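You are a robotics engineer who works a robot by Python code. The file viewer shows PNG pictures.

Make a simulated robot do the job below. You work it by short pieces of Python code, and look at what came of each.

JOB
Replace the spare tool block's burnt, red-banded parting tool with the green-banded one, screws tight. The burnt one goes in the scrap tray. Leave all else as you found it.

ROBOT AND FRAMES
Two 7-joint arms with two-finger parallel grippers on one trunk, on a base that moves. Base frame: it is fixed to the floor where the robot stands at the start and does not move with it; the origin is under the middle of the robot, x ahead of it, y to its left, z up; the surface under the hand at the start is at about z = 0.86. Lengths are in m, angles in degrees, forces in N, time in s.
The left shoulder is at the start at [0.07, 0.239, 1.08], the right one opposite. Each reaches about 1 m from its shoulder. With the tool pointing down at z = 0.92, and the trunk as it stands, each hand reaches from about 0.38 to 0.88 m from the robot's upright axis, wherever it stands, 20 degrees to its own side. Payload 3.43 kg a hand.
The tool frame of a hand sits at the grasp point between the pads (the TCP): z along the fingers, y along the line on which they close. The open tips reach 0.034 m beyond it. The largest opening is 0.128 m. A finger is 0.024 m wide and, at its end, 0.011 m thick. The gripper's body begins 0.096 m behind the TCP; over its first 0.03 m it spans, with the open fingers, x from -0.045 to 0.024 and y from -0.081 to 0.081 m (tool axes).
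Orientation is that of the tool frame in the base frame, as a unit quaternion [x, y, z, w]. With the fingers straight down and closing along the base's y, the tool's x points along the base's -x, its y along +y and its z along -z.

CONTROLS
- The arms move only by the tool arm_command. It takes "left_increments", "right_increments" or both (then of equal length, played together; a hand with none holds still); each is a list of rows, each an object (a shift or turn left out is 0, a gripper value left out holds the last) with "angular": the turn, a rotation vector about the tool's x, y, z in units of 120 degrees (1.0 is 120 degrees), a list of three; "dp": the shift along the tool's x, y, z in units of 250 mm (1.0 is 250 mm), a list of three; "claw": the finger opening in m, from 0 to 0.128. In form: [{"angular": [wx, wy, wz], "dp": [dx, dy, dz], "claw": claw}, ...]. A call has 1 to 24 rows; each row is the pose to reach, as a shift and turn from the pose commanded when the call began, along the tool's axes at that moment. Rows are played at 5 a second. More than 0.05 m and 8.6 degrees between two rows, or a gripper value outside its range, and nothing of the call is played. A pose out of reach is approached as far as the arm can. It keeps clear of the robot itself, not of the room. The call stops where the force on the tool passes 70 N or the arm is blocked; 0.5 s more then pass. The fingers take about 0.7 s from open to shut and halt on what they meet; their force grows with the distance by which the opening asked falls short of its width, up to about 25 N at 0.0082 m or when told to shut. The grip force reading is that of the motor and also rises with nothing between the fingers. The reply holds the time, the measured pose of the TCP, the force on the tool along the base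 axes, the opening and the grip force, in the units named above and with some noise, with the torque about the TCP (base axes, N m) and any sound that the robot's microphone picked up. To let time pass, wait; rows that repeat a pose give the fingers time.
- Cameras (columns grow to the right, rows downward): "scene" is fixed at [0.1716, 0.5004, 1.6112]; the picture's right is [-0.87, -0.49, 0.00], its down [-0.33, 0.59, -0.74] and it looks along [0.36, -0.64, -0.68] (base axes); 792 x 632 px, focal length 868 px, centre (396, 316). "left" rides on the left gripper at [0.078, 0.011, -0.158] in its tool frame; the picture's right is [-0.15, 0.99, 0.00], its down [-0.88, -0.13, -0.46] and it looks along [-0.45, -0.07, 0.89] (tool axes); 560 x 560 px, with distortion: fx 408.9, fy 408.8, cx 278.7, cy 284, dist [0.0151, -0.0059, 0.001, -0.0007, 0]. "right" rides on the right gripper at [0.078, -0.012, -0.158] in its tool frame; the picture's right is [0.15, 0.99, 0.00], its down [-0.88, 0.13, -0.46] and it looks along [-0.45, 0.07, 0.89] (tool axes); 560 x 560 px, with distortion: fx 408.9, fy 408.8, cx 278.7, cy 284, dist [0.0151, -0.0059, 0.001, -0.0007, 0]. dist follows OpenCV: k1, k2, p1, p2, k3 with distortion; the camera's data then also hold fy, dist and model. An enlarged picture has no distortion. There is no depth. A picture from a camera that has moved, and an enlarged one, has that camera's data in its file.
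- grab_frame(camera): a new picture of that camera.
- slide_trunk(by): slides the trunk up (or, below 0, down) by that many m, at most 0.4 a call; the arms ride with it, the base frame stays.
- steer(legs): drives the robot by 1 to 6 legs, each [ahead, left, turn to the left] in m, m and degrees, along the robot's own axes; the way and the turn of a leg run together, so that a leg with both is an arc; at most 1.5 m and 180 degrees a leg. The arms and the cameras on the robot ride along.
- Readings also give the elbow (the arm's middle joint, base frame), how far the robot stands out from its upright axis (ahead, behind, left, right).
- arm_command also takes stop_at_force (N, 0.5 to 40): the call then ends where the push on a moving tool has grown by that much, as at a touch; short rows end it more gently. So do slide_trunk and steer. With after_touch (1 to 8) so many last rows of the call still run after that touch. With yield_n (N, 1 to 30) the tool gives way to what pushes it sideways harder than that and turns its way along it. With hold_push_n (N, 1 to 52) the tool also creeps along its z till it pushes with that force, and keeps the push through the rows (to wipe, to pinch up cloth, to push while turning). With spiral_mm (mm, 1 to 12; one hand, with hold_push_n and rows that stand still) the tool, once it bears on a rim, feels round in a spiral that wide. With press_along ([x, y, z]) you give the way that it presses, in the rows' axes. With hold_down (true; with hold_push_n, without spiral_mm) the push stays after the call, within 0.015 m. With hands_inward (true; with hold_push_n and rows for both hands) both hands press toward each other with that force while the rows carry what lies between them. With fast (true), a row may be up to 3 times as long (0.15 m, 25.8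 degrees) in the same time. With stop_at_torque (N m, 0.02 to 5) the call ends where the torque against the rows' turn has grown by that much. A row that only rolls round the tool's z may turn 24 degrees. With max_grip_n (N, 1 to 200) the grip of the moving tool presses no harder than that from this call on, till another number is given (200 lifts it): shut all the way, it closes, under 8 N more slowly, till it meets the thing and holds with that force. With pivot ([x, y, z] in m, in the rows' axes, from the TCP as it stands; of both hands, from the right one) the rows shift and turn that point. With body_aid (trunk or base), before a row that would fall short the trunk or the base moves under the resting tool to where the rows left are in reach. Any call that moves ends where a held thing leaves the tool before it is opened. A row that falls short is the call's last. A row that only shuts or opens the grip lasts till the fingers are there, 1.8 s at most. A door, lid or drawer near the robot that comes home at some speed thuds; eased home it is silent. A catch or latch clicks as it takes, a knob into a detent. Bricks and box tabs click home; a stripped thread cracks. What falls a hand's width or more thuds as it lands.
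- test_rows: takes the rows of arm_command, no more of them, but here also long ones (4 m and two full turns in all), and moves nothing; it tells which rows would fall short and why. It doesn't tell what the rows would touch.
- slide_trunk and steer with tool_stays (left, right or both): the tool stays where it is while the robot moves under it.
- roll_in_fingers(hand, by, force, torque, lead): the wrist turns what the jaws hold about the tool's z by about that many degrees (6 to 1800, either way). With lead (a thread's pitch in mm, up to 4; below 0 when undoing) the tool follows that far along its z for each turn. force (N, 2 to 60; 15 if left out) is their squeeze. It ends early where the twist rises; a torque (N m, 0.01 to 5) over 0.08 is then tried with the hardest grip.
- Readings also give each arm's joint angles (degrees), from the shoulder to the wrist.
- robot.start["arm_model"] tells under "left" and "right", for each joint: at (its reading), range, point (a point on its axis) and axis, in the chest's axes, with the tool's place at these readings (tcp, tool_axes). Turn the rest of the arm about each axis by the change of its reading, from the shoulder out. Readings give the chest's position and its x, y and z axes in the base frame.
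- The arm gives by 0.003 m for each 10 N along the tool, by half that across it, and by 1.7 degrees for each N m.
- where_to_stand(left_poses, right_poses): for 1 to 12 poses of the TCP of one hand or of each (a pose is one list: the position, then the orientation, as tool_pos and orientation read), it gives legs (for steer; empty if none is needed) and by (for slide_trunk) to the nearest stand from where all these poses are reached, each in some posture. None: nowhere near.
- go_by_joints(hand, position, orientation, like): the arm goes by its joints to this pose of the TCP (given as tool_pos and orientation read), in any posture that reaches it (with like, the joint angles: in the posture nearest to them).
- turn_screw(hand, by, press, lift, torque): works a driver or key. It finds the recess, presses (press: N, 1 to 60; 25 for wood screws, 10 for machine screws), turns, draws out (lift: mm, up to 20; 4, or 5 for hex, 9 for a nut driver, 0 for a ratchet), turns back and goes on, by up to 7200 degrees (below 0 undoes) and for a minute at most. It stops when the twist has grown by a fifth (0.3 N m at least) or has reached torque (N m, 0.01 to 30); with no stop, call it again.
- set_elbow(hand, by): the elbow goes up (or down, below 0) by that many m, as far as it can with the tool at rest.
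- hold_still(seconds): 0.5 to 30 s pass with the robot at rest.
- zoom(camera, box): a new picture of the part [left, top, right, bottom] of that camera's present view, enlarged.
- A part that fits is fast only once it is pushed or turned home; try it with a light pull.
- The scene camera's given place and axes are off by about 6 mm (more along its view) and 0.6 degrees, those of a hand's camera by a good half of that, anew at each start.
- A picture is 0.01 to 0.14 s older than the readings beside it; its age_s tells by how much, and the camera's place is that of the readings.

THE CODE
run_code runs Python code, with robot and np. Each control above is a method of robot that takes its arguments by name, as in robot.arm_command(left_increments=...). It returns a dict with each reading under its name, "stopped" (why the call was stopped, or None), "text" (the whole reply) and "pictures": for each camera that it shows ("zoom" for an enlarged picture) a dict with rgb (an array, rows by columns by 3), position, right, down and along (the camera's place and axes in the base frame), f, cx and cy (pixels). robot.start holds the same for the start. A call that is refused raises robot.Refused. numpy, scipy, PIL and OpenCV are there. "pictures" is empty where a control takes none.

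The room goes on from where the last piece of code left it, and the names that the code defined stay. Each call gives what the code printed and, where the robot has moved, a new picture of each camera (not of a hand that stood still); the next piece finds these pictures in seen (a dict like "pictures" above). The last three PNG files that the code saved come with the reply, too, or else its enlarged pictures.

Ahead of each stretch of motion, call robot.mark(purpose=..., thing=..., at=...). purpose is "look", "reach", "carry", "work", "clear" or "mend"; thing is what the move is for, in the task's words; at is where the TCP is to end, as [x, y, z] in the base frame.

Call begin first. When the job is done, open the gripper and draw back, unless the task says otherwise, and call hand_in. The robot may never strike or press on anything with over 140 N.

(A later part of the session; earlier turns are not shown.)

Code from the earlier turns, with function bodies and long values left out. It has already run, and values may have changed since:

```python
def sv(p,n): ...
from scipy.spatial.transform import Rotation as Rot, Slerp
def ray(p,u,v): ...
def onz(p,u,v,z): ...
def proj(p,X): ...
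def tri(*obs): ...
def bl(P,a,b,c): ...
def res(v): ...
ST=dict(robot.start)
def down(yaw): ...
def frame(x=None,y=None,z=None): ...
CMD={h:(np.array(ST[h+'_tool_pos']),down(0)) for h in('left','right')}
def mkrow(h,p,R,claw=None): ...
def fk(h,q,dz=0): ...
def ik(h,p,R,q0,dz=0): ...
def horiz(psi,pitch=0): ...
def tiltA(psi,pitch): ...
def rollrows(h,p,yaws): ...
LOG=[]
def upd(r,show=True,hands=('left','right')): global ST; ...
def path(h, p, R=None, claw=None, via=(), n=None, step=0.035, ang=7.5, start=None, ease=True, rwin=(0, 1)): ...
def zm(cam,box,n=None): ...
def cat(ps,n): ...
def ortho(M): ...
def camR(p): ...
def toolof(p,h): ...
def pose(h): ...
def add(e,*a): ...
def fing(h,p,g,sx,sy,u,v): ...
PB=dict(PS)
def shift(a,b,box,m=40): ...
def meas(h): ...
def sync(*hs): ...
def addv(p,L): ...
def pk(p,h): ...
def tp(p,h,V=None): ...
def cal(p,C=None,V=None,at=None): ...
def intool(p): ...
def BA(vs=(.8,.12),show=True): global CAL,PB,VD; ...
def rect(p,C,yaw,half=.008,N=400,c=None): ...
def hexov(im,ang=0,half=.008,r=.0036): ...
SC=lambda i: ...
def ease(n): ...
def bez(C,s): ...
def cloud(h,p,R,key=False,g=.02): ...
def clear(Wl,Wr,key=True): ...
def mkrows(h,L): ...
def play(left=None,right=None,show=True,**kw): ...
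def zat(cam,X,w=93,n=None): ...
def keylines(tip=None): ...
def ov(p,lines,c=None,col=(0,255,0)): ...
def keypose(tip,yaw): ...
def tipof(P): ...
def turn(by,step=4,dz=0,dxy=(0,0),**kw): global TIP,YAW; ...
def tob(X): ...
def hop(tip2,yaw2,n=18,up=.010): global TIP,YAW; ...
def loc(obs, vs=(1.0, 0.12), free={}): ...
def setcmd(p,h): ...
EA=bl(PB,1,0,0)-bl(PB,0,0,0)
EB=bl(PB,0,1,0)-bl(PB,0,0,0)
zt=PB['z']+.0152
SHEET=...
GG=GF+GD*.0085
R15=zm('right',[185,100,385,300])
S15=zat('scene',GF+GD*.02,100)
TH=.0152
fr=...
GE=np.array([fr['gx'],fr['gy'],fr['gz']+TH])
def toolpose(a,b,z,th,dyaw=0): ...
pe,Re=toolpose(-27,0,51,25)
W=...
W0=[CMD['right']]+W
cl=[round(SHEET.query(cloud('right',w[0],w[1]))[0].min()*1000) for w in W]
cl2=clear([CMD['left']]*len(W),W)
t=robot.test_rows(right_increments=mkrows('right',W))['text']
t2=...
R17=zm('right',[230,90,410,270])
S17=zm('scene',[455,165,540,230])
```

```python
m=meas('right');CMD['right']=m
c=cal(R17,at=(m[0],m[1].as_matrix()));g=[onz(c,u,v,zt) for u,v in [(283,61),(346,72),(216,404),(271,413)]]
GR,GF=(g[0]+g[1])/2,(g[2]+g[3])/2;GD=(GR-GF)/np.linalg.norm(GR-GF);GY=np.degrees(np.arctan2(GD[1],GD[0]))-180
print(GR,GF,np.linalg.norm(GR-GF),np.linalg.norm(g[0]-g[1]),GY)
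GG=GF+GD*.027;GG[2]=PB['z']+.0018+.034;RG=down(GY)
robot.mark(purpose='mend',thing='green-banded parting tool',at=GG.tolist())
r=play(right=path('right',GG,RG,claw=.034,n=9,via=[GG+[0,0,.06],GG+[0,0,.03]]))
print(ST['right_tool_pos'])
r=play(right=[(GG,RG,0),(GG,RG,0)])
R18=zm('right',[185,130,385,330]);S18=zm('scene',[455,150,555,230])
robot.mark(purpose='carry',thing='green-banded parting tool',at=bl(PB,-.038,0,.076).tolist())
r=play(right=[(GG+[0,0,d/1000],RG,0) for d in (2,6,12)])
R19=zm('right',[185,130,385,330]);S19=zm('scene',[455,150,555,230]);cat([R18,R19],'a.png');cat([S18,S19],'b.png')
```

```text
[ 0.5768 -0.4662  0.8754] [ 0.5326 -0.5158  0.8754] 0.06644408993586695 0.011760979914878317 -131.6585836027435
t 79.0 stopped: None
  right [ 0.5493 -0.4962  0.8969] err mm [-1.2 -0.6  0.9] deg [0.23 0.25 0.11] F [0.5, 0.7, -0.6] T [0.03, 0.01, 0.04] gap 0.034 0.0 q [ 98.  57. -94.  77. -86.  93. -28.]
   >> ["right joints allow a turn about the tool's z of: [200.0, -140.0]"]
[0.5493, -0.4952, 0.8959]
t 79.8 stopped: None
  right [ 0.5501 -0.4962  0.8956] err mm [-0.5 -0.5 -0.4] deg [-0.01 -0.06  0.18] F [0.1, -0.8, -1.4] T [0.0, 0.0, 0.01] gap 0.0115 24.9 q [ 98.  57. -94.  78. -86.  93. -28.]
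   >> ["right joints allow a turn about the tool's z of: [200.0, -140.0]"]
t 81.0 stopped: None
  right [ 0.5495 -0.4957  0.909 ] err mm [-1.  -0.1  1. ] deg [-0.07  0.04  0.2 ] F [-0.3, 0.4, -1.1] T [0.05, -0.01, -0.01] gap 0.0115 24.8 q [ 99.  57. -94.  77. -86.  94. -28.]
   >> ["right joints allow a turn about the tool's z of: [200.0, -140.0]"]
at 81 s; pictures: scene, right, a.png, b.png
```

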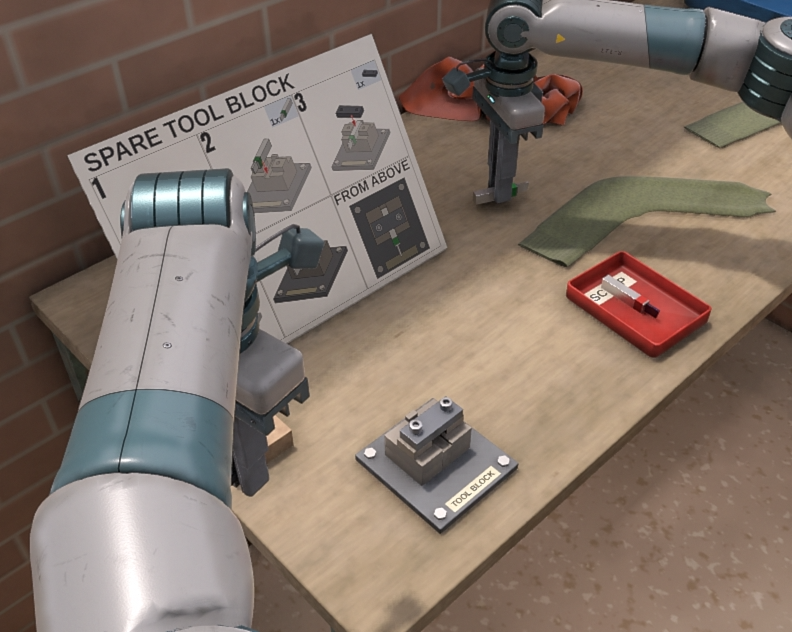

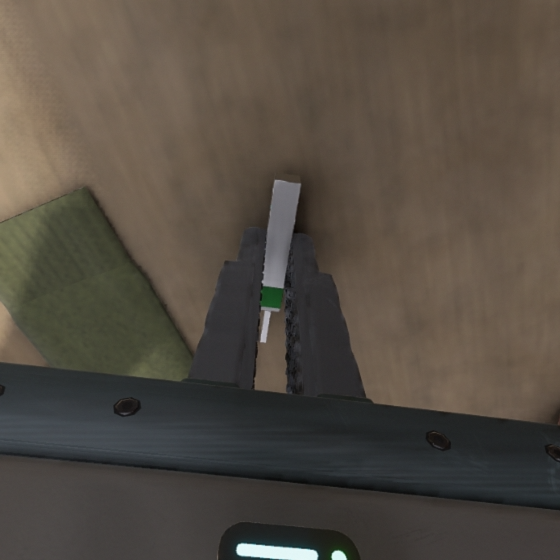

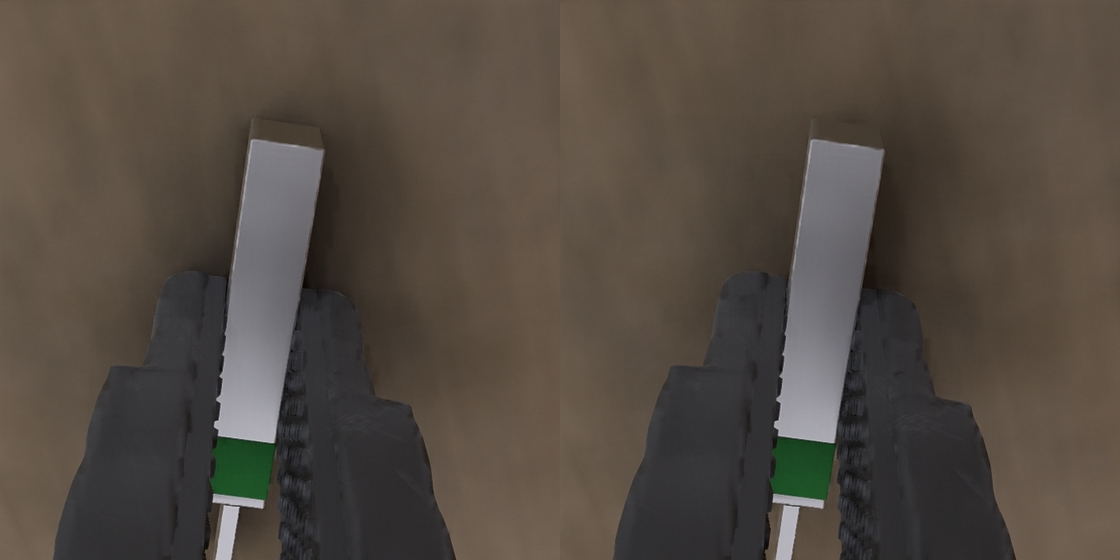

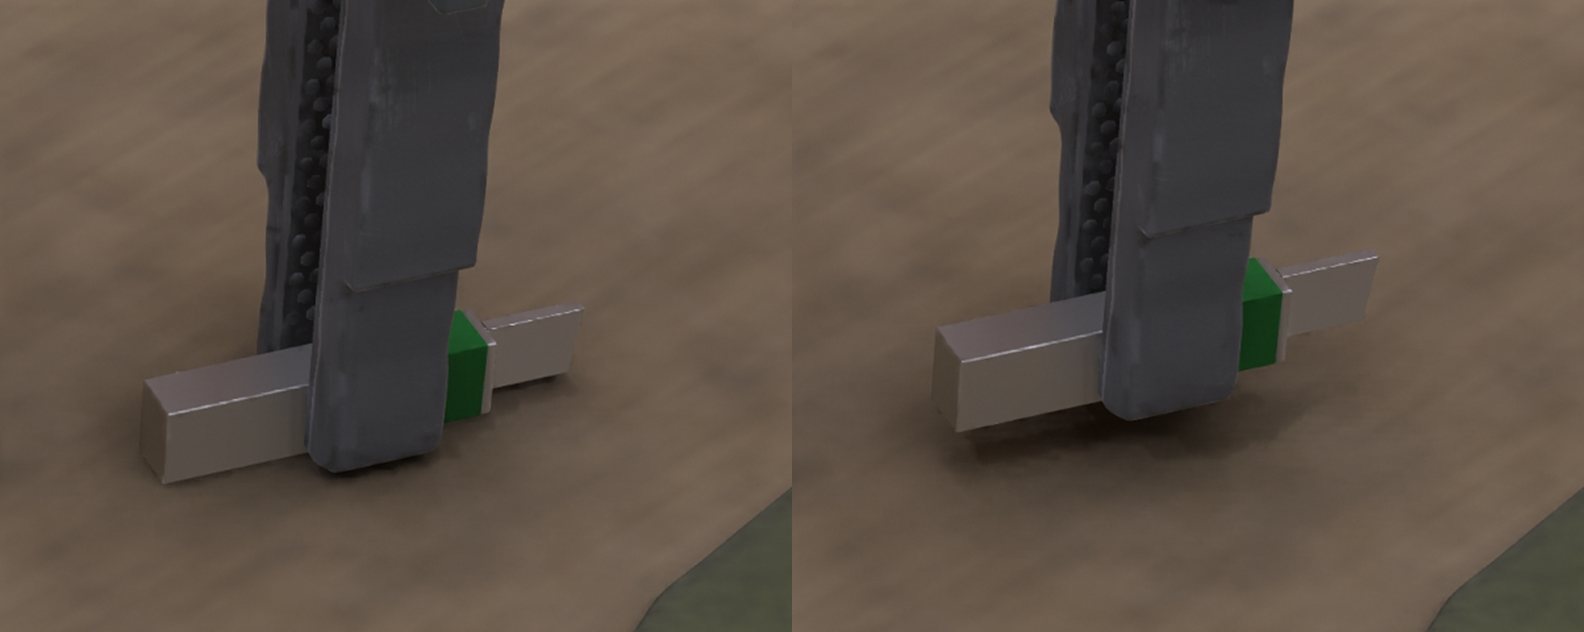

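```python
c=intool(R19);g=[onz(c,u,v,.0206) for u,v in [(249,139),(325,150),(264,507)]];print(g)
GE=np.array([(g[0][0]+g[1][0])/2,(g[0][1]+g[1][1])/2,.0206+TH])
pe,Re=toolpose(-27,0,51,25)
W=path('right',pe,Re,claw=0,via=[GG+[0,0,.08],GG+[-.12,0,.13],np.array([.35,-.25,1.03]),pe-EA*.02+[0,0,.06]],rwin=(.08,.95),n=24)
W0=[CMD['right']]+W;mx=max(np.linalg.norm(a[0]-b[0]) for a,b in zip(W0,W));print(mx)
if mx>.0495:
    s_=np.arange(1,25)/24;s_=s_-.25*np.sin(2*np.pi*s_)/2/np.pi;Wd=path('right',pe,Re,claw=0,via=[GG+[0,0,.08],GG+[-.12,0,.13],np.array([.35,-.25,1.03]),pe-EA*.02+[0,0,.06]],rwin=(.08,.95),n=1000,ease=False);W=[Wd[int(round(x*1000))-1] for x in s_]
cl=[round(SHEET.query(cloud('right',w[0],w[1]))[0].min()*1000) for w in W];cl2=clear([CMD['left']]*len(W),W);print(min(cl),min(cl2))
t=robot.test_rows(right_increments=mkrows('right',W))['text'];print(t)
print([tob(w[0]+w[1].apply(GE)).round().tolist() for w in W[-8:]])
if t.startswith('every') and min(cl+cl2)>25:
    r=play(right=W)
    R16=zat('right',bl(PB,-.01,0,.04),280);R16b=zm('right',[185,130,385,330]);S16=zat('scene',bl(PB,-.02,0,.055),110);cat([R16,R16b,S16],'a.png')
```

```text
[array([ 0.0399, -0.0061,  0.0206]), array([0.0399, 0.006 , 0.0206]), array([-0.0264,  0.0058,  0.0206])]
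0.047533092255071074
43 56
every row is in reach
[[-1.0, -90.0, 100.0], [-12.0, -64.0, 94.0], [-20.0, -42.0, 88.0], [-25.0, -26.0, 81.0], [-28.0, -14.0, 74.0], [-30.0, -7.0, 66.0], [-29.0, -2.0, 59.0], [-27.0, -0.0, 51.0]]
t 87.0 stopped: None
  right [ 0.3727 -0.0114  0.9615] err mm [-3.4  1.   1. ] deg [-0.1  -0.02  0.17] F [-0.6, -0.6, -1.5] T [-0.01, 0.01, 0.0] gap 0.0115 25.0 q [ 108.   21. -100.   99.  -49.   83.   91.]
   >> ["right joints allow a turn about the tool's z of: [120.0, -280.0]"]
at 87 s; pictures: scene, right, a.png
```

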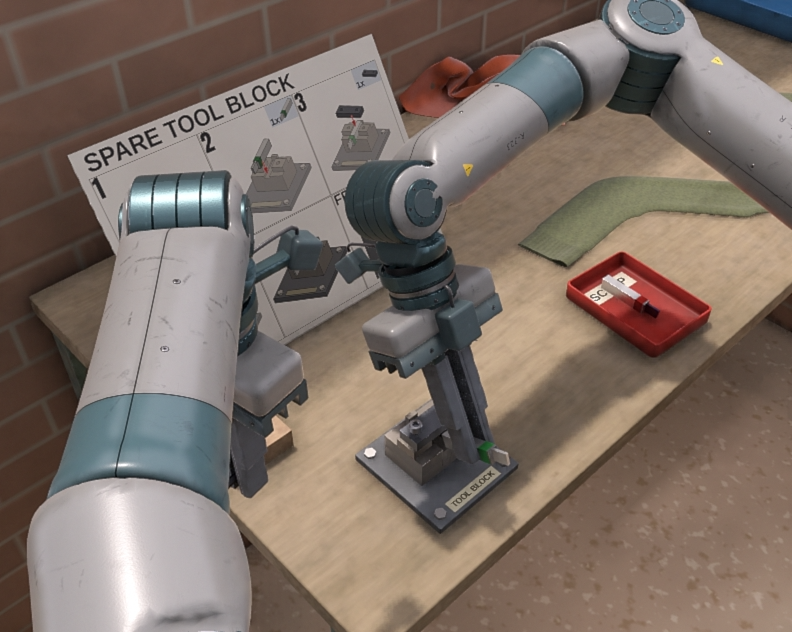

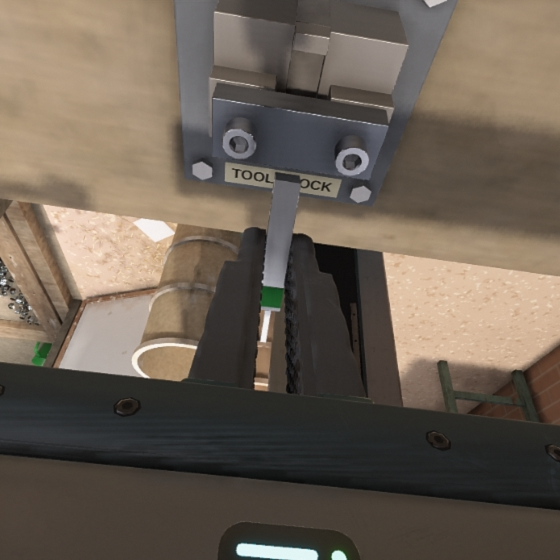

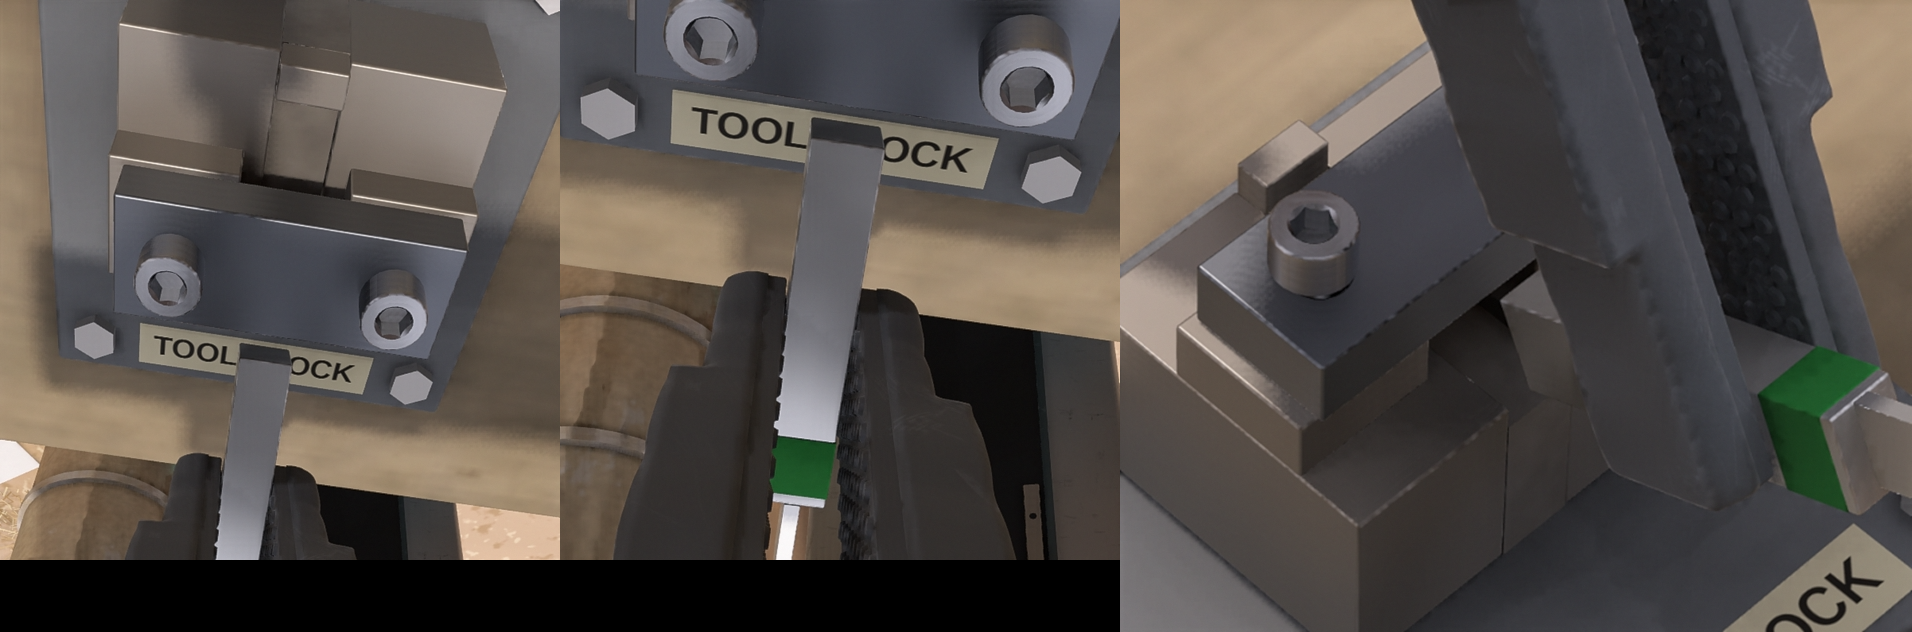

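```python
fr=loc([(R16,120,24,'B(bb,bw,bz)'),(R16,506,91,'B(bb,-bw,bz)'),(R16,110,156,'B(sa,sw,sz)'),(R16,477,214,'B(sa,-sw,sz)'),(R16,168,287,'B(0,sy,hz+.001)'),(R16,393,322,'B(0,-sy,hz+.001)'),(R16b,49,113,'B(qf,qw,qz)'),(R16b,491,180,'B(qf,-qw,qz)'),
 (R16b,249,139,"T('right',gx,gy-.0059,gz)"),(R16b,325,150,"T('right',gx,gy+.0059,gz)"),(R16b,252,118,"T('right',gx,gy-.0059,gz+gh)"),(R16b,320,127,"T('right',gx,gy+.0059,gz+gh)"),(R16b,264,507,"T('right',gx-.0664,gy+.0059,gz)"),
 (S16,381,301,"T('right',gx,gy-.0059,gz)"),(S16,415,389,"T('right',gx,gy-.0059,gz+gh)"),(S16,710,416,"T('right',gx-.0664,gy-.0059,gz)"),(S16,768,371,"T('right',gx-.0664,gy+.0059,gz)")],free=dict(gx=(40,2),gy=(0,1),gz=(20.6,1),gh=(15.3,.5)))
GE=np.array([fr['gx'],fr['gy'],fr['gz']+fr['gh']]);setcmd(R16,'right');edge=lambda P:tob(P[0]+P[1].apply(GE));print(edge(CMD['right']))
c=cal(S16)
def onplane(c,u,v,P,n):
    o,d=ray(c,u,v);return o+d*((P-o)@n)/(d@n)
print('groove',[tob(onplane(c,u,v,bl(PB,PB['bf'],0,0),EA)) for u,v in [(388,410),(388,428),(452,361),(451,378)]])
print('clamp',[tob(onz(c,u,v,PB['z']+.066)) for u,v in [(79,267),(204,368),(535,117)]],[tob(onz(cal(R16),u,v,PB['z']+.066)) for u,v in [(116,194),(467,250),(115,311),(429,358)]])
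print([ (tob(x[0]),x[1]) for x in (tri((c,79,267),(cal(R16),116,194)),tri((c,204,368),(cal(R16),115,311)),tri((c,535,117),(cal(R16),429,358)))])
```

```text
loc [('right', array([ 2.19, -0.23, -0.63,  0.07, -0.03, -0.07]))] {'gx': np.float64(39.92), 'gy': np.float64(0.0), 'gz': np.float64(20.58), 'gh': np.float64(15.77)} res [-0.07  0.02 -0.07 -0.02 -0.01 -0.19 -0.02  0.14 -0.01  0.11  0.01  0.   -0.05  0.05 -0.04 -0.3   0.25 -0.03 -0.08 -0.07 -0.06 -0.02  0.04  0.16  0.09  0.11
 -0.04 -0.21 -0.57  0.18  0.12  0.3   0.26 -0.11]
  true - commanded [-1.24  0.73  0.37] [ 0.01 -0.02  0.21]
[-28.56   0.33  50.85]
groove [array([-24.76,   6.66,  43.29]), array([-24.76,   6.46,  39.01]), array([-24.76,  -6.57,  43.11]), array([-24.76,  -6.58,  39.22])]
clamp [array([11.29, 33.64, 66.  ]), array([-14.  ,  33.51,  66.  ]), array([-13.92, -33.86,  66.  ])] [array([11.52, 33.37, 66.  ]), array([ 11.52, -33.56,  66.  ]), array([-13.92,  33.44,  66.  ]), array([-13.86, -34.07,  66.  ])]
[(array([11.41, 33.45, 65.76]), [0.05, 0.05]), (array([-13.96,  33.46,  65.93]), [0.01, 0.01]), (array([-13.88, -34.01,  65.92]), [0.08, 0.08])]
at 87 s; pictures: none, as the robot has not moved
```

```python
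robot.mark(purpose='work',thing='green-banded parting tool',at=toolpose(1,0,39.2,0)[0].tolist())
def ins(L,f=4,b=0):
    r=play(right=[(*toolpose(a,b,z,th),0) for a,z,th in L],stop_at_force=f);print('   edge',edge(meas('right')));return r
r=ins([(-27,48,26.5),(-24.8,45,28),(-23.6,43,28),(-23.2,41.5,28),(-23,40.3,28),(-22.9,39.5,28),(-22.7,38.9,28)],3.5)
S20=zat('scene',bl(PB,-.02,0,.055),110)
if not r['stopped']:
    r=ins([(-21.7,38.8,28),(-20.7,38.8,28),(-19.7,38.8,28),(-18.7,38.8,28)],4)
S21=zat('scene',bl(PB,-.02,0,.055),110);cat([S20,S21],'a.png')
```

```text
t 88.6 stopped: stopped in row 6 (right hand): the force on the tool changed by as much as was asked; the commanded pose now lies on the row's line, as far along as the tool got
  right [ 0.3815 -0.016   0.9534] err mm [-1.4 -1.5  3.4] deg [-0.33 -0.16 -0.18] F [0.3, -0.1, 0.6] T [-0.03, -0.02, 0.0] gap 0.0115 25.3 q [ 107.   21. -100.   96.  -47.   84.   89.]
   >> ["right joints allow a turn about the tool's z of: [120.0, -270.0]", "stopped in row 6 (right hand): the force on the tool changed by as much as was asked; the commanded pose now lies on the row's line, as far along as the tool got"]
   edge [-23.37  -1.57  43.16]
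at 89 s; pictures: scene, right, a.png
```

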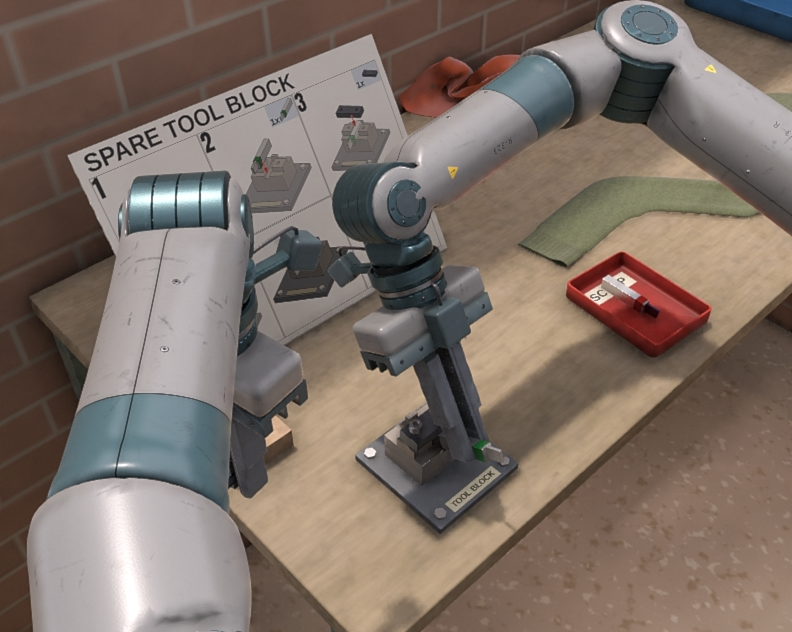

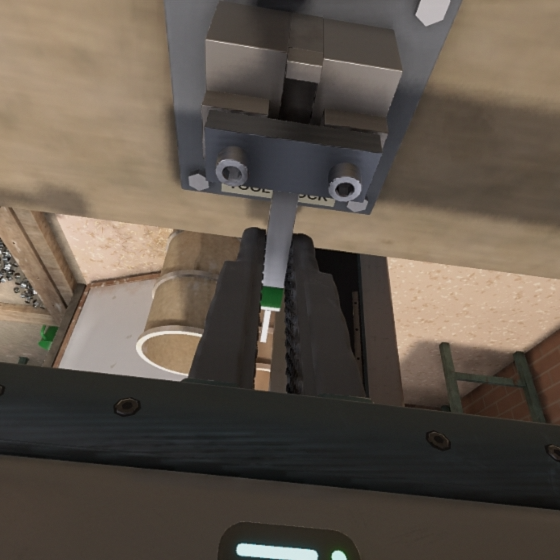

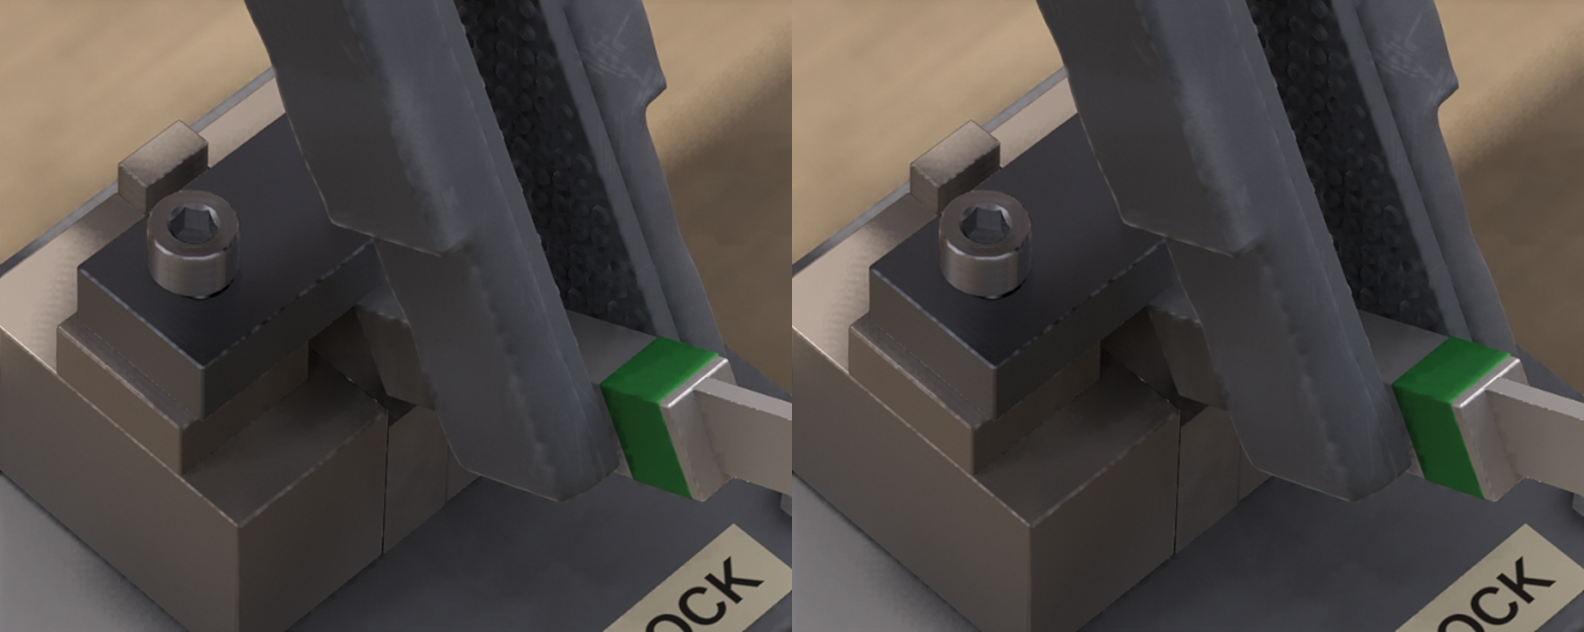

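```python
def br(p,g=.6): return {**p,'rgb':(255*(p['rgb']/255.)**g).astype(np.uint8)}
R22=zm('right',[180,10,420,250]);R22b=zm('right',[185,130,385,330]);cat([br(R22),br(R22b),br(S21)],'a.png')
```

```text
at 89 s; pictures: a.png
```

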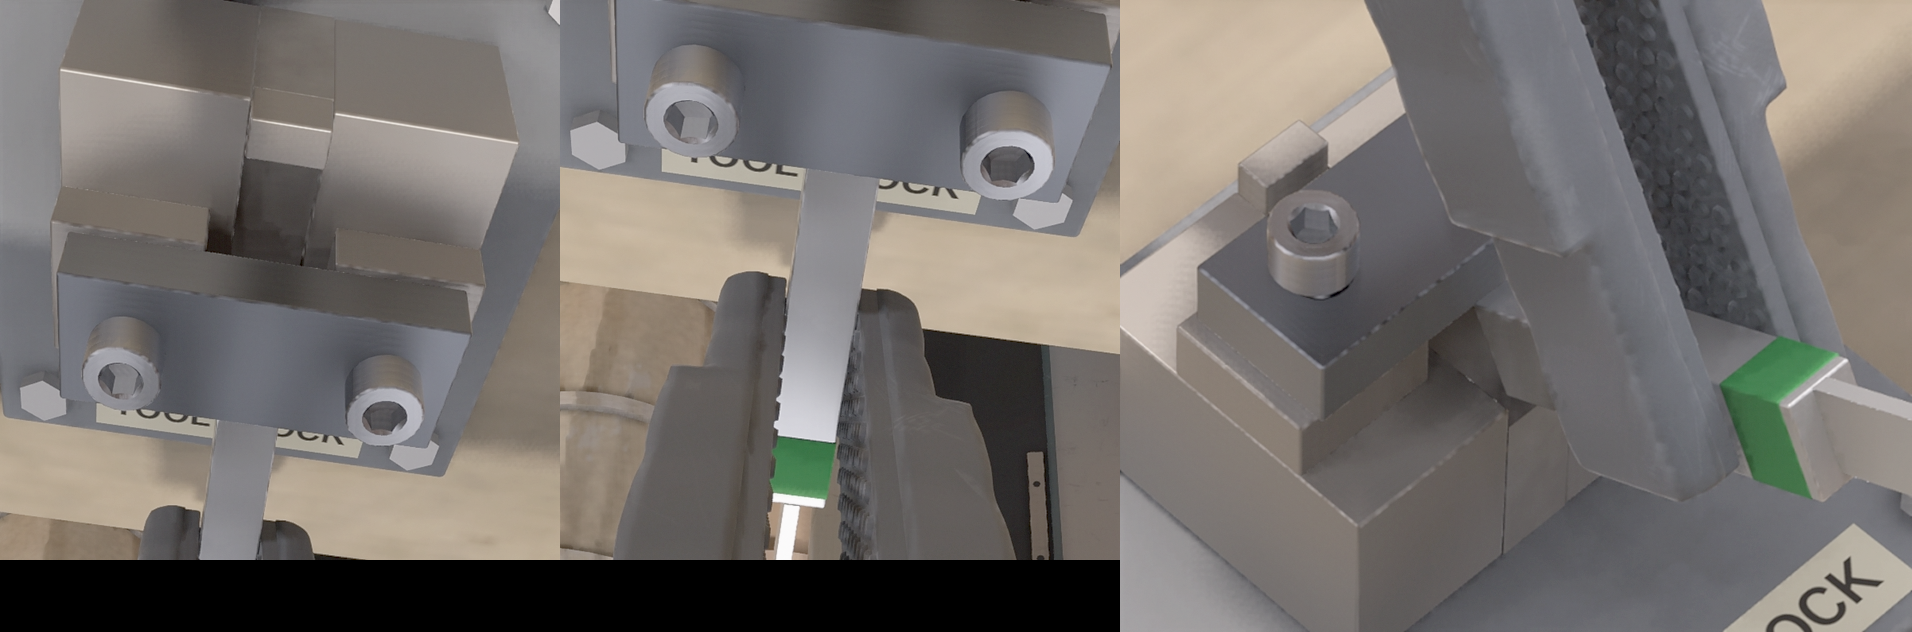

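```python
PB2=dict(fr);GS=lambda dx,sy,low:"T('right',%f,%f,%f)"%(fr['gx']+dx,fr['gy']+sy*.0059,fr['gz']+low*fr['gh'])
loc([(R22,62,69,'B(bb,bw,bz)'),(R22,518,142,'B(bb,-bw,bz)'),(R22b,131,122,'B(0,sy,hz+.001)'),(R22b,448,167,'B(0,-sy,hz+.001)'),(R22,43,400,'B(qf,qw,qz)'),(R22,58,273,'B(.01145,.0334,.0659)'),(R22,470,334,'B(.0115,-.0336,.0659)'),
 (S21,357,308,GS(0,-1,0)),(S21,391,396,GS(0,-1,1)),(S21,669,405,GS(-.0664,-1,0)),(S21,727,360,GS(-.0664,1,0))])
setcmd(R22,'right');print(edge(CMD['right']),np.degrees((CMD['right'][1]*toolpose(0,0,0,28)[1].inv()).as_rotvec()))
```

```text
loc [('right', array([ 0.62,  1.1 ,  0.89, -0.09, -0.17, -0.03]))] {} res [-0.34  0.12 -0.01  0.14  0.06 -0.02 -0.15 -0.16  0.07  0.03  0.08  0.02  0.16 -0.15 -0.3  -0.14 -0.29  0.27  0.19  0.17  0.35 -0.18]
  true - commanded [0.39 0.55 0.12] [-0.02  0.14  0.04]
[-23.27  -0.97  43.24] [-0.3411  0.0215 -0.1127]
at 89 s; pictures: none, as the robot has not moved
```

```python
CMD['right']=(CMD['right'][0]-[0,0,.0003],CMD['right'][1])
r=ins([(-23.3,43.7,28),(-23.3,43.3,28),(-23.2,42,28),(-23.1,40.8,28),(-23,39.8,28),(-22.8,39.0,28)],3.5)
S20=zat('scene',bl(PB,-.02,0,.055),110)
if not r['stopped']:
    r=ins([(-21.8,38.8,28),(-20.7,38.8,28),(-19.7,38.8,28),(-18.7,38.8,28)],4)
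S21=zat('scene',bl(PB,-.02,0,.055),110);R22=zm('right',[180,10,420,250]);cat([br(S20),br(S21)],'a.png');sv(br(R22),'b.png')
```

```text
t 90.2 stopped: stopped in row 5 (right hand): the force on the tool changed by as much as was asked; the commanded pose now lies on the row's line, as far along as the tool got
  right [ 0.3829 -0.0161  0.9548] err mm [ 0.1 -1.6  4.8] deg [ 0.05  0.06 -0.16] F [-0.4, 0.0, 0.2] T [-0.01, -0.02, 0.0] gap 0.0115 25.2 q [ 106.   21. -100.   96.  -47.   84.   88.]
   >> ["right joints allow a turn about the tool's z of: [120.0, -270.0]", "stopped in row 5 (right hand): the force on the tool changed by as much as was asked; the commanded pose now lies on the row's line, as far along as the tool got"]
   edge [-22.62  -0.73  43.79]
at 90 s; pictures: scene, a.png, b.png
```

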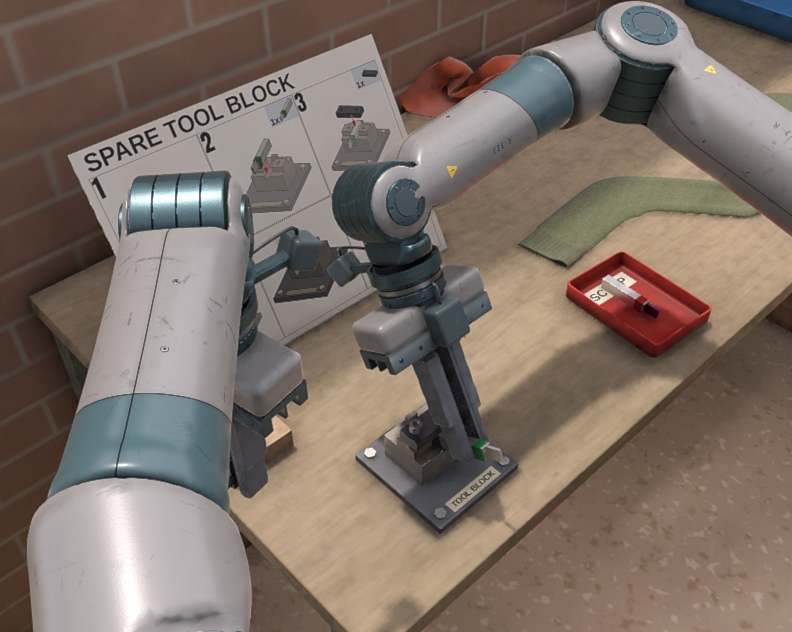

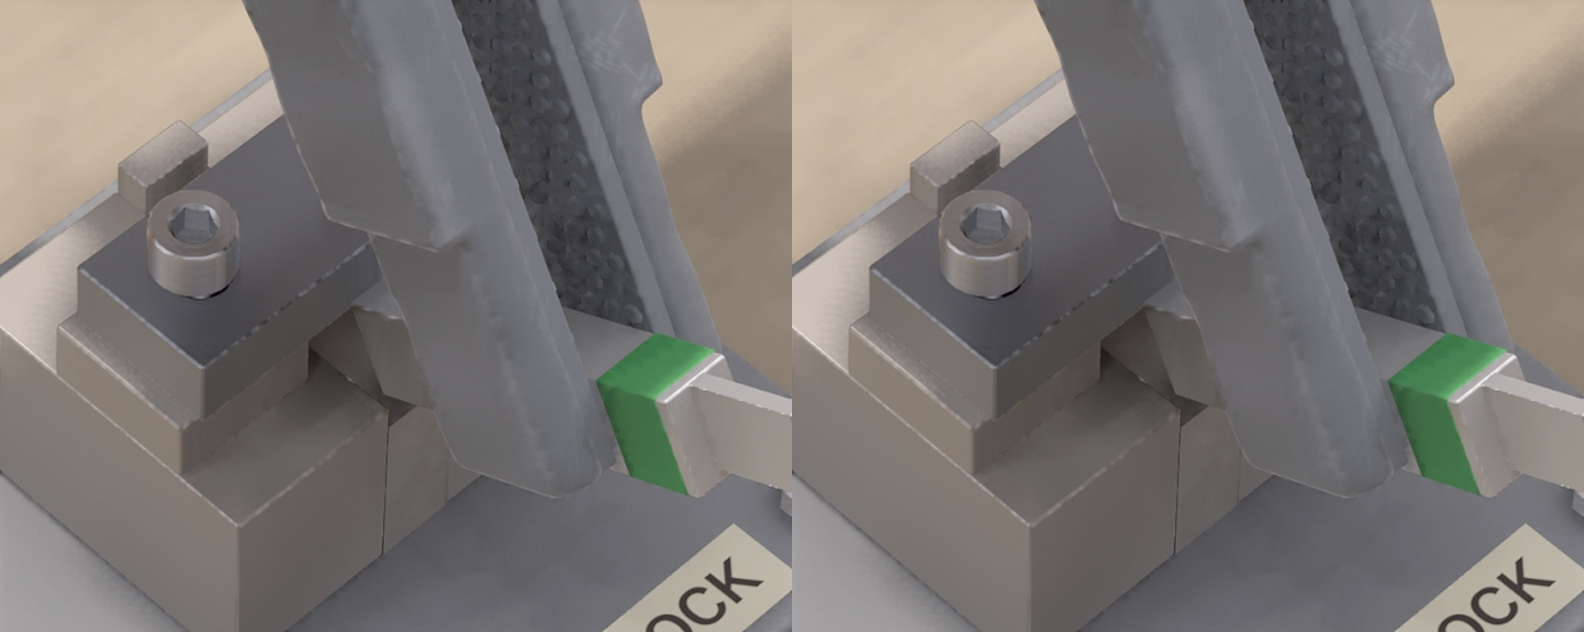

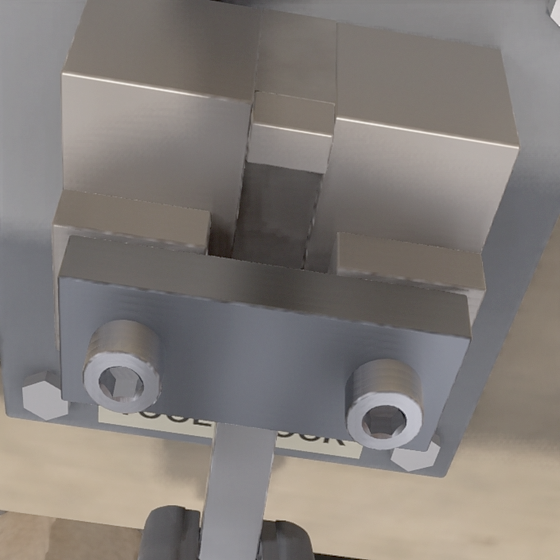

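```python
O22=[(R22,63,73,'B(bb,bw,bz)'),(R22,519,147,'B(bb,-bw,bz)'),(R22,121,383,'B(0,sy,hz+.001)'),(R22,385,421,'B(0,-sy,hz+.001)'),(R22,45,401,'B(qf,qw,qz)'),(R22,60,278,'B(.01145,.0334,.0659)'),(R22,470,339,'B(.0115,-.0336,.0659)')]
OS=[(S21,354,307,GS(0,-1,0)),(S21,388,395,GS(0,-1,1)),(S21,665,402,GS(-.0664,-1,0)),(S21,723,357,GS(-.0664,1,0))]
loc(O22+OS);setcmd(R22,'right');e0=edge(CMD['right']);print(e0)
def track(O,new,w=22):
    out=[]
    for p,u,v,e in O:
        u,v=int(u),int(v);d,sc=shift(p,new,(max(u-w,0),max(v-w,0),u+w,v+w),60)
        if sc>.85: out.append((new,u+d[0],v+d[1],e))
    return out
def relocR():
    n=zm('right',[180,10,420,250]);s=zat('scene',bl(PB,-.02,0,.055),110);o=track(O22,n)+track(OS[2:],s);print(len(o));loc(o);setcmd(n,'right');print('EDGE',edge(CMD['right']));return n,s
r=ins([(-22.9,44.2,28),(-22.9,44.2,28)],6,b=.15)
n_,s_=relocR()
```

```text
loc [('right', array([-0.11,  1.  , -0.55, -0.11, -0.08,  0.03]))] {} res [-0.27  0.11 -0.06  0.06  0.11  0.18 -0.16  0.05  0.05 -0.08 -0.08 -0.2   0.15 -0.26 -0.39 -0.15 -0.39  0.31  0.19  0.13  0.34 -0.18]
  true - commanded [-0.09  0.17 -0.6 ] [-0.1   0.08 -0.  ]
[-22.8   -0.7   43.17]
t 91.2 stopped: None
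  right [ 0.3815 -0.0141  0.9557] err mm [-1.2  0.2  0.4] deg [ 0.14 -0.26  0.24] F [0.5, 0.0, -1.1] T [-0.07, -0.02, 0.0] gap 0.0115 25.2 q [ 107.   21. -100.   96.  -47.   84.   88.]
   >> ["right joints allow a turn about the tool's z of: [120.0, -270.0]"]
   edge [-23.64   0.81  44.67]
9
loc [('right', array([ 0.73,  0.36, -0.46,  0.02, -0.06, -0.03]))] {} res [-0.13  0.18 -0.03  0.08  0.12  0.25 -0.15  0.09  0.02  0.05  0.03 -0.4   0.2  -0.2   0.02  0.12  0.06 -0.16]
  true - commanded [-0.5   0.57 -0.03] [ 0.19 -0.22  0.26]
EDGE [-23.42   0.84  44.22]
at 91 s; pictures: scene, 280_zoom.png, 283_zoom.png
```

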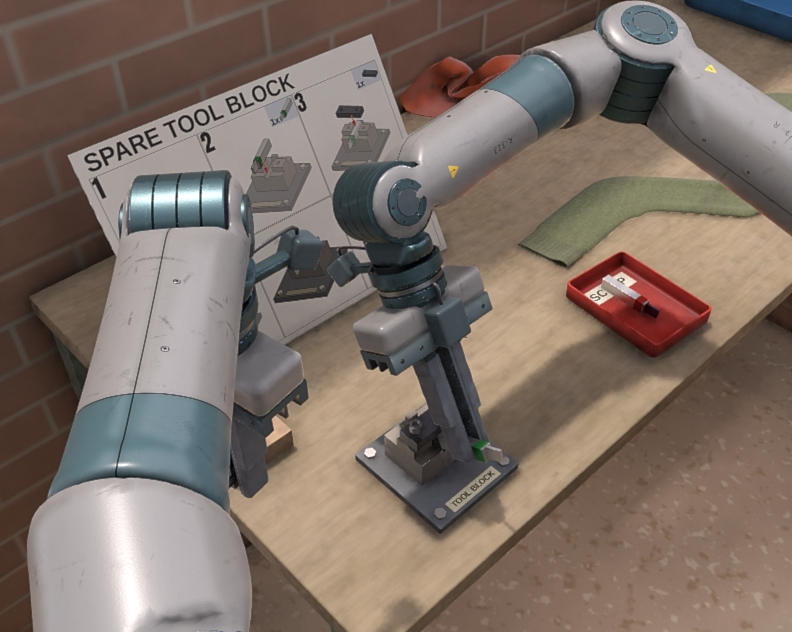

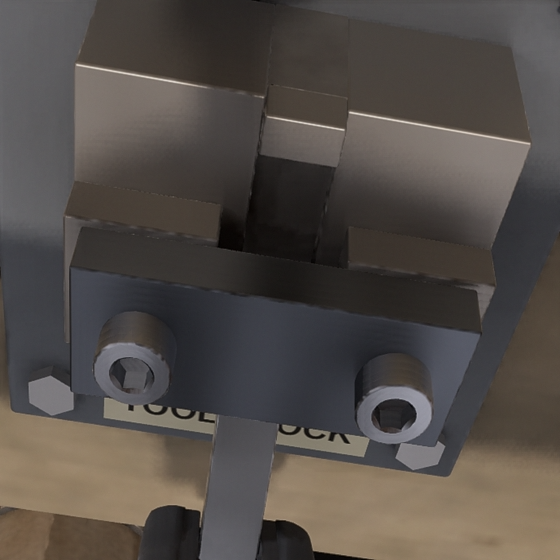

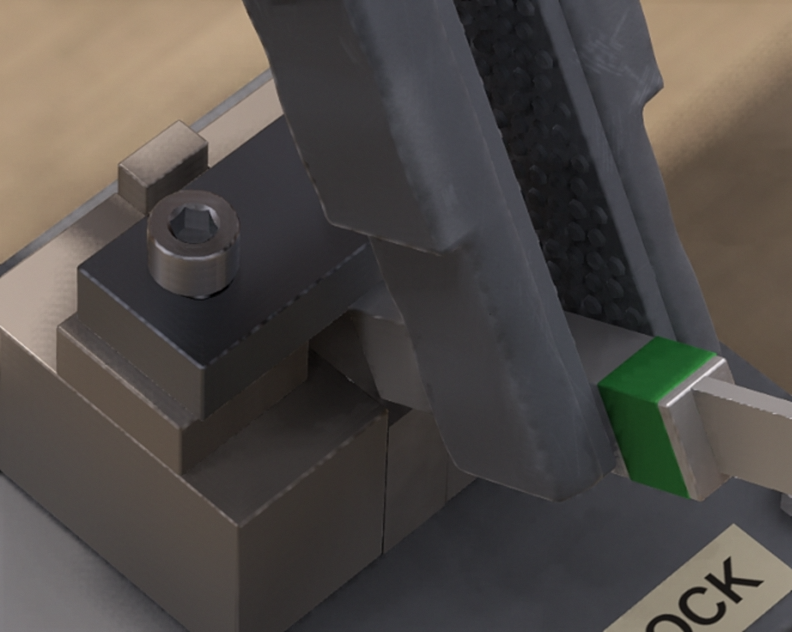

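```python
CMD['right']=toolpose(-23.2,.1,44.2,28)
r=ins([(-23.2,43.4,28),(-23.2,42.6,28),(-23.1,41.6,28),(-23.1,40.6,28),(-23,39.7,28),(-22.8,39.0,28)],3.5)
S20=zat('scene',bl(PB,-.02,0,.055),110)
if not r['stopped']:
    r=ins([(-21.8,38.8,28),(-20.7,38.8,28),(-19.7,38.8,28),(-18.7,38.8,28)],4)
keep=CMD['right'];n_,s_=relocR();CMD['right']=keep
cat([br(S20),br(s_)],'a.png');sv(br(n_),'b.png')
```

```text
t 92.7 stopped: stopped in row 5 (right hand): the force on the tool changed by as much as was asked; the commanded pose now lies on the row's line, as far along as the tool got
  right [ 0.3818 -0.0147  0.9541] err mm [-1.  -0.2  4. ] deg [ 0.06 -0.2   0.25] F [0.0, -0.1, 0.2] T [-0.01, -0.04, 0.02] gap 0.0115 25.1 q [ 106.   21. -100.   96.  -47.   84.   88.]
   >> ["right joints allow a turn about the tool's z of: [120.0, -270.0]", "stopped in row 5 (right hand): the force on the tool changed by as much as was asked; the commanded pose now lies on the row's line, as far along as the tool got"]
   edge [-22.99   0.4   43.64]
9
loc [('right', array([ 1.13,  0.82,  0.19,  0.05, -0.08,  0.06]))] {} res [-0.06  0.26 -0.08  0.12  0.19  0.24 -0.15  0.08  0.02  0.02  0.06 -0.31  0.18 -0.24  0.12  0.09  0.17 -0.12]
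  true - commanded [ 0.37  0.39 -0.38] [-0.05  0.05 -0.05]
EDGE [-22.78   0.82  43.25]
at 93 s; pictures: scene, a.png, b.png
```

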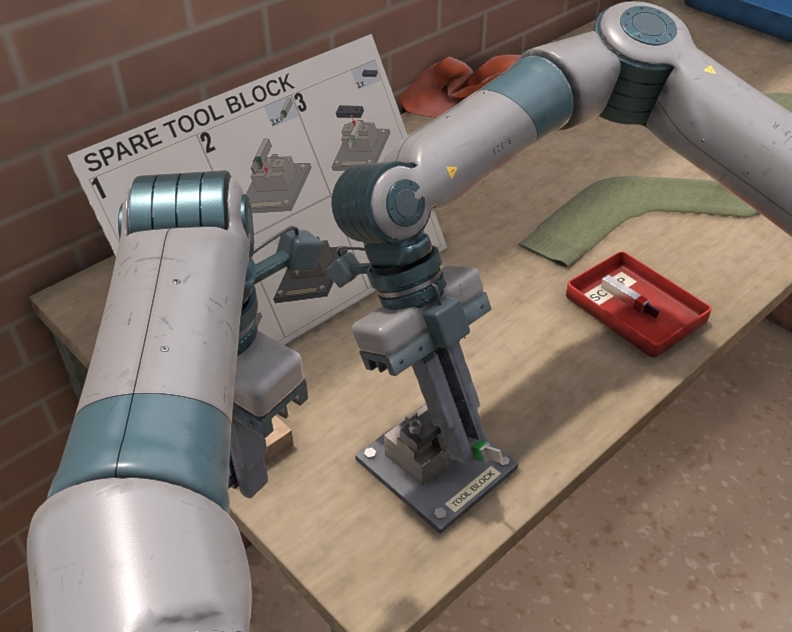

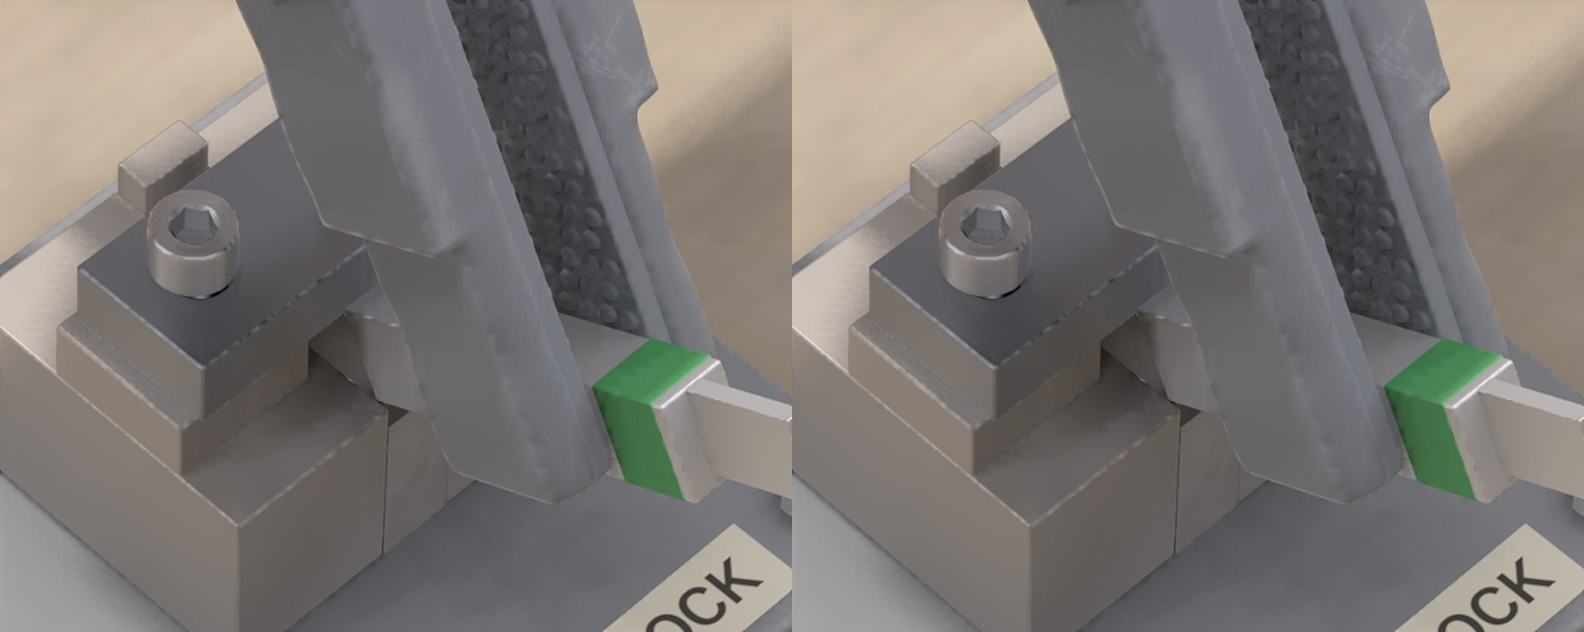

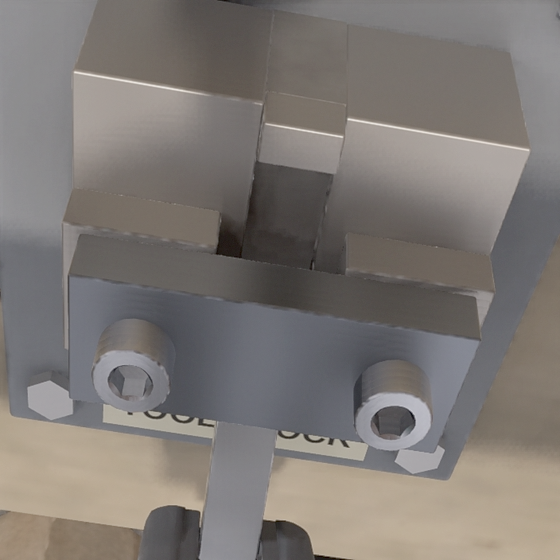

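```python
CMD['right']=toolpose(-22.8,.82,42.85,28)
r=ins([(-22.9,44.2,28),(-22.9,44.0,28)],6,b=0)
keep=CMD['right'];n_,s_=relocR();e0=edge(CMD['right']);CMD['right']=toolpose(*e0,28)
if abs(e0[1])<.42:
    r=ins([(-23,43.2,28),(-23,42.4,28),(-23,41.5,28),(-23,40.6,28),(-23,39.7,28),(-22.8,39.0,28)],3.5,b=e0[1]*.5)
    S20=zat('scene',bl(PB,-.02,0,.055),110)
    if not r['stopped']:
        r=ins([(-21.8,38.8,28),(-20.7,38.8,28),(-19.7,38.8,28),(-18.7,38.8,28)],4)
    keep=CMD['right'];n_,s_=relocR();CMD['right']=keep
cat([br(S20),br(s_)],'a.png');sv(br(n_),'b.png')
```

```text
t 93.3 stopped: None
  right [ 0.3819 -0.0152  0.9559] err mm [-0.8 -0.7  0.9] deg [ 0.11 -0.19  0.1 ] F [0.3, -0.4, -0.8] T [-0.05, 0.01, -0.01] gap 0.0115 25.0 q [ 106.   21. -100.   96.  -47.   84.   88.]
   >> ["right joints allow a turn about the tool's z of: [120.0, -270.0]"]
   edge [-22.96  -0.28  44.72]
9
loc [('right', array([ 0.34,  0.86, -1.05, -0.03, -0.08, -0.03]))] {} res [-0.18  0.25 -0.06  0.09  0.2   0.27 -0.12  0.09  0.13  0.08  0.06 -0.32  0.19 -0.26  0.12  0.08  0.19 -0.19]
  true - commanded [-0.5   0.12 -0.15] [ 0.13 -0.11  0.13]
EDGE [-23.35   0.14  43.88]
t 94.8 stopped: None
  right [ 0.3816 -0.016   0.9512] err mm [-1.2 -1.6  1.2] deg [ 0.24 -0.1   0.23] F [0.7, -0.2, -1.2] T [0.02, 0.03, 0.01] gap 0.0115 25.7 q [ 106.   21. -100.   96.  -48.   84.   88.]
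   >> ["right joints allow a turn about the tool's z of: [120.0, -270.0]"]
   edge [-23.4   -0.55  40.54]
t 96.0 stopped: None
  right [ 0.3856 -0.0171  0.9508] err mm [-1.1 -1.4  1. ] deg [ 0.22 -0.14  0.21] F [-0.1, -0.1, -0.7] T [0.0, -0.02, 0.01] gap 0.0115 24.9 q [ 106.   21. -100.   96.  -48.   84.   88.]
   >> ["right joints allow a turn about the tool's z of: [120.0, -270.0]"]
   edge [-19.38  -0.81  39.7 ]
9
loc [('right', array([ 0.01,  1.38, -0.33, -0.12,  0.09,  0.04]))] {} res [-0.07  0.07 -0.06  0.01  0.22 -0.03 -0.11 -0.19  0.25 -0.1   0.08  0.36 -0.07  0.14  0.16  0.13  0.3  -0.14]
  true - commanded [-1.09  0.01  0.66] [ 0.07 -0.18  0.23]
EDGE [-19.61  -0.14  39.51]
at 96 s; pictures: scene, right, a.png, b.png
```

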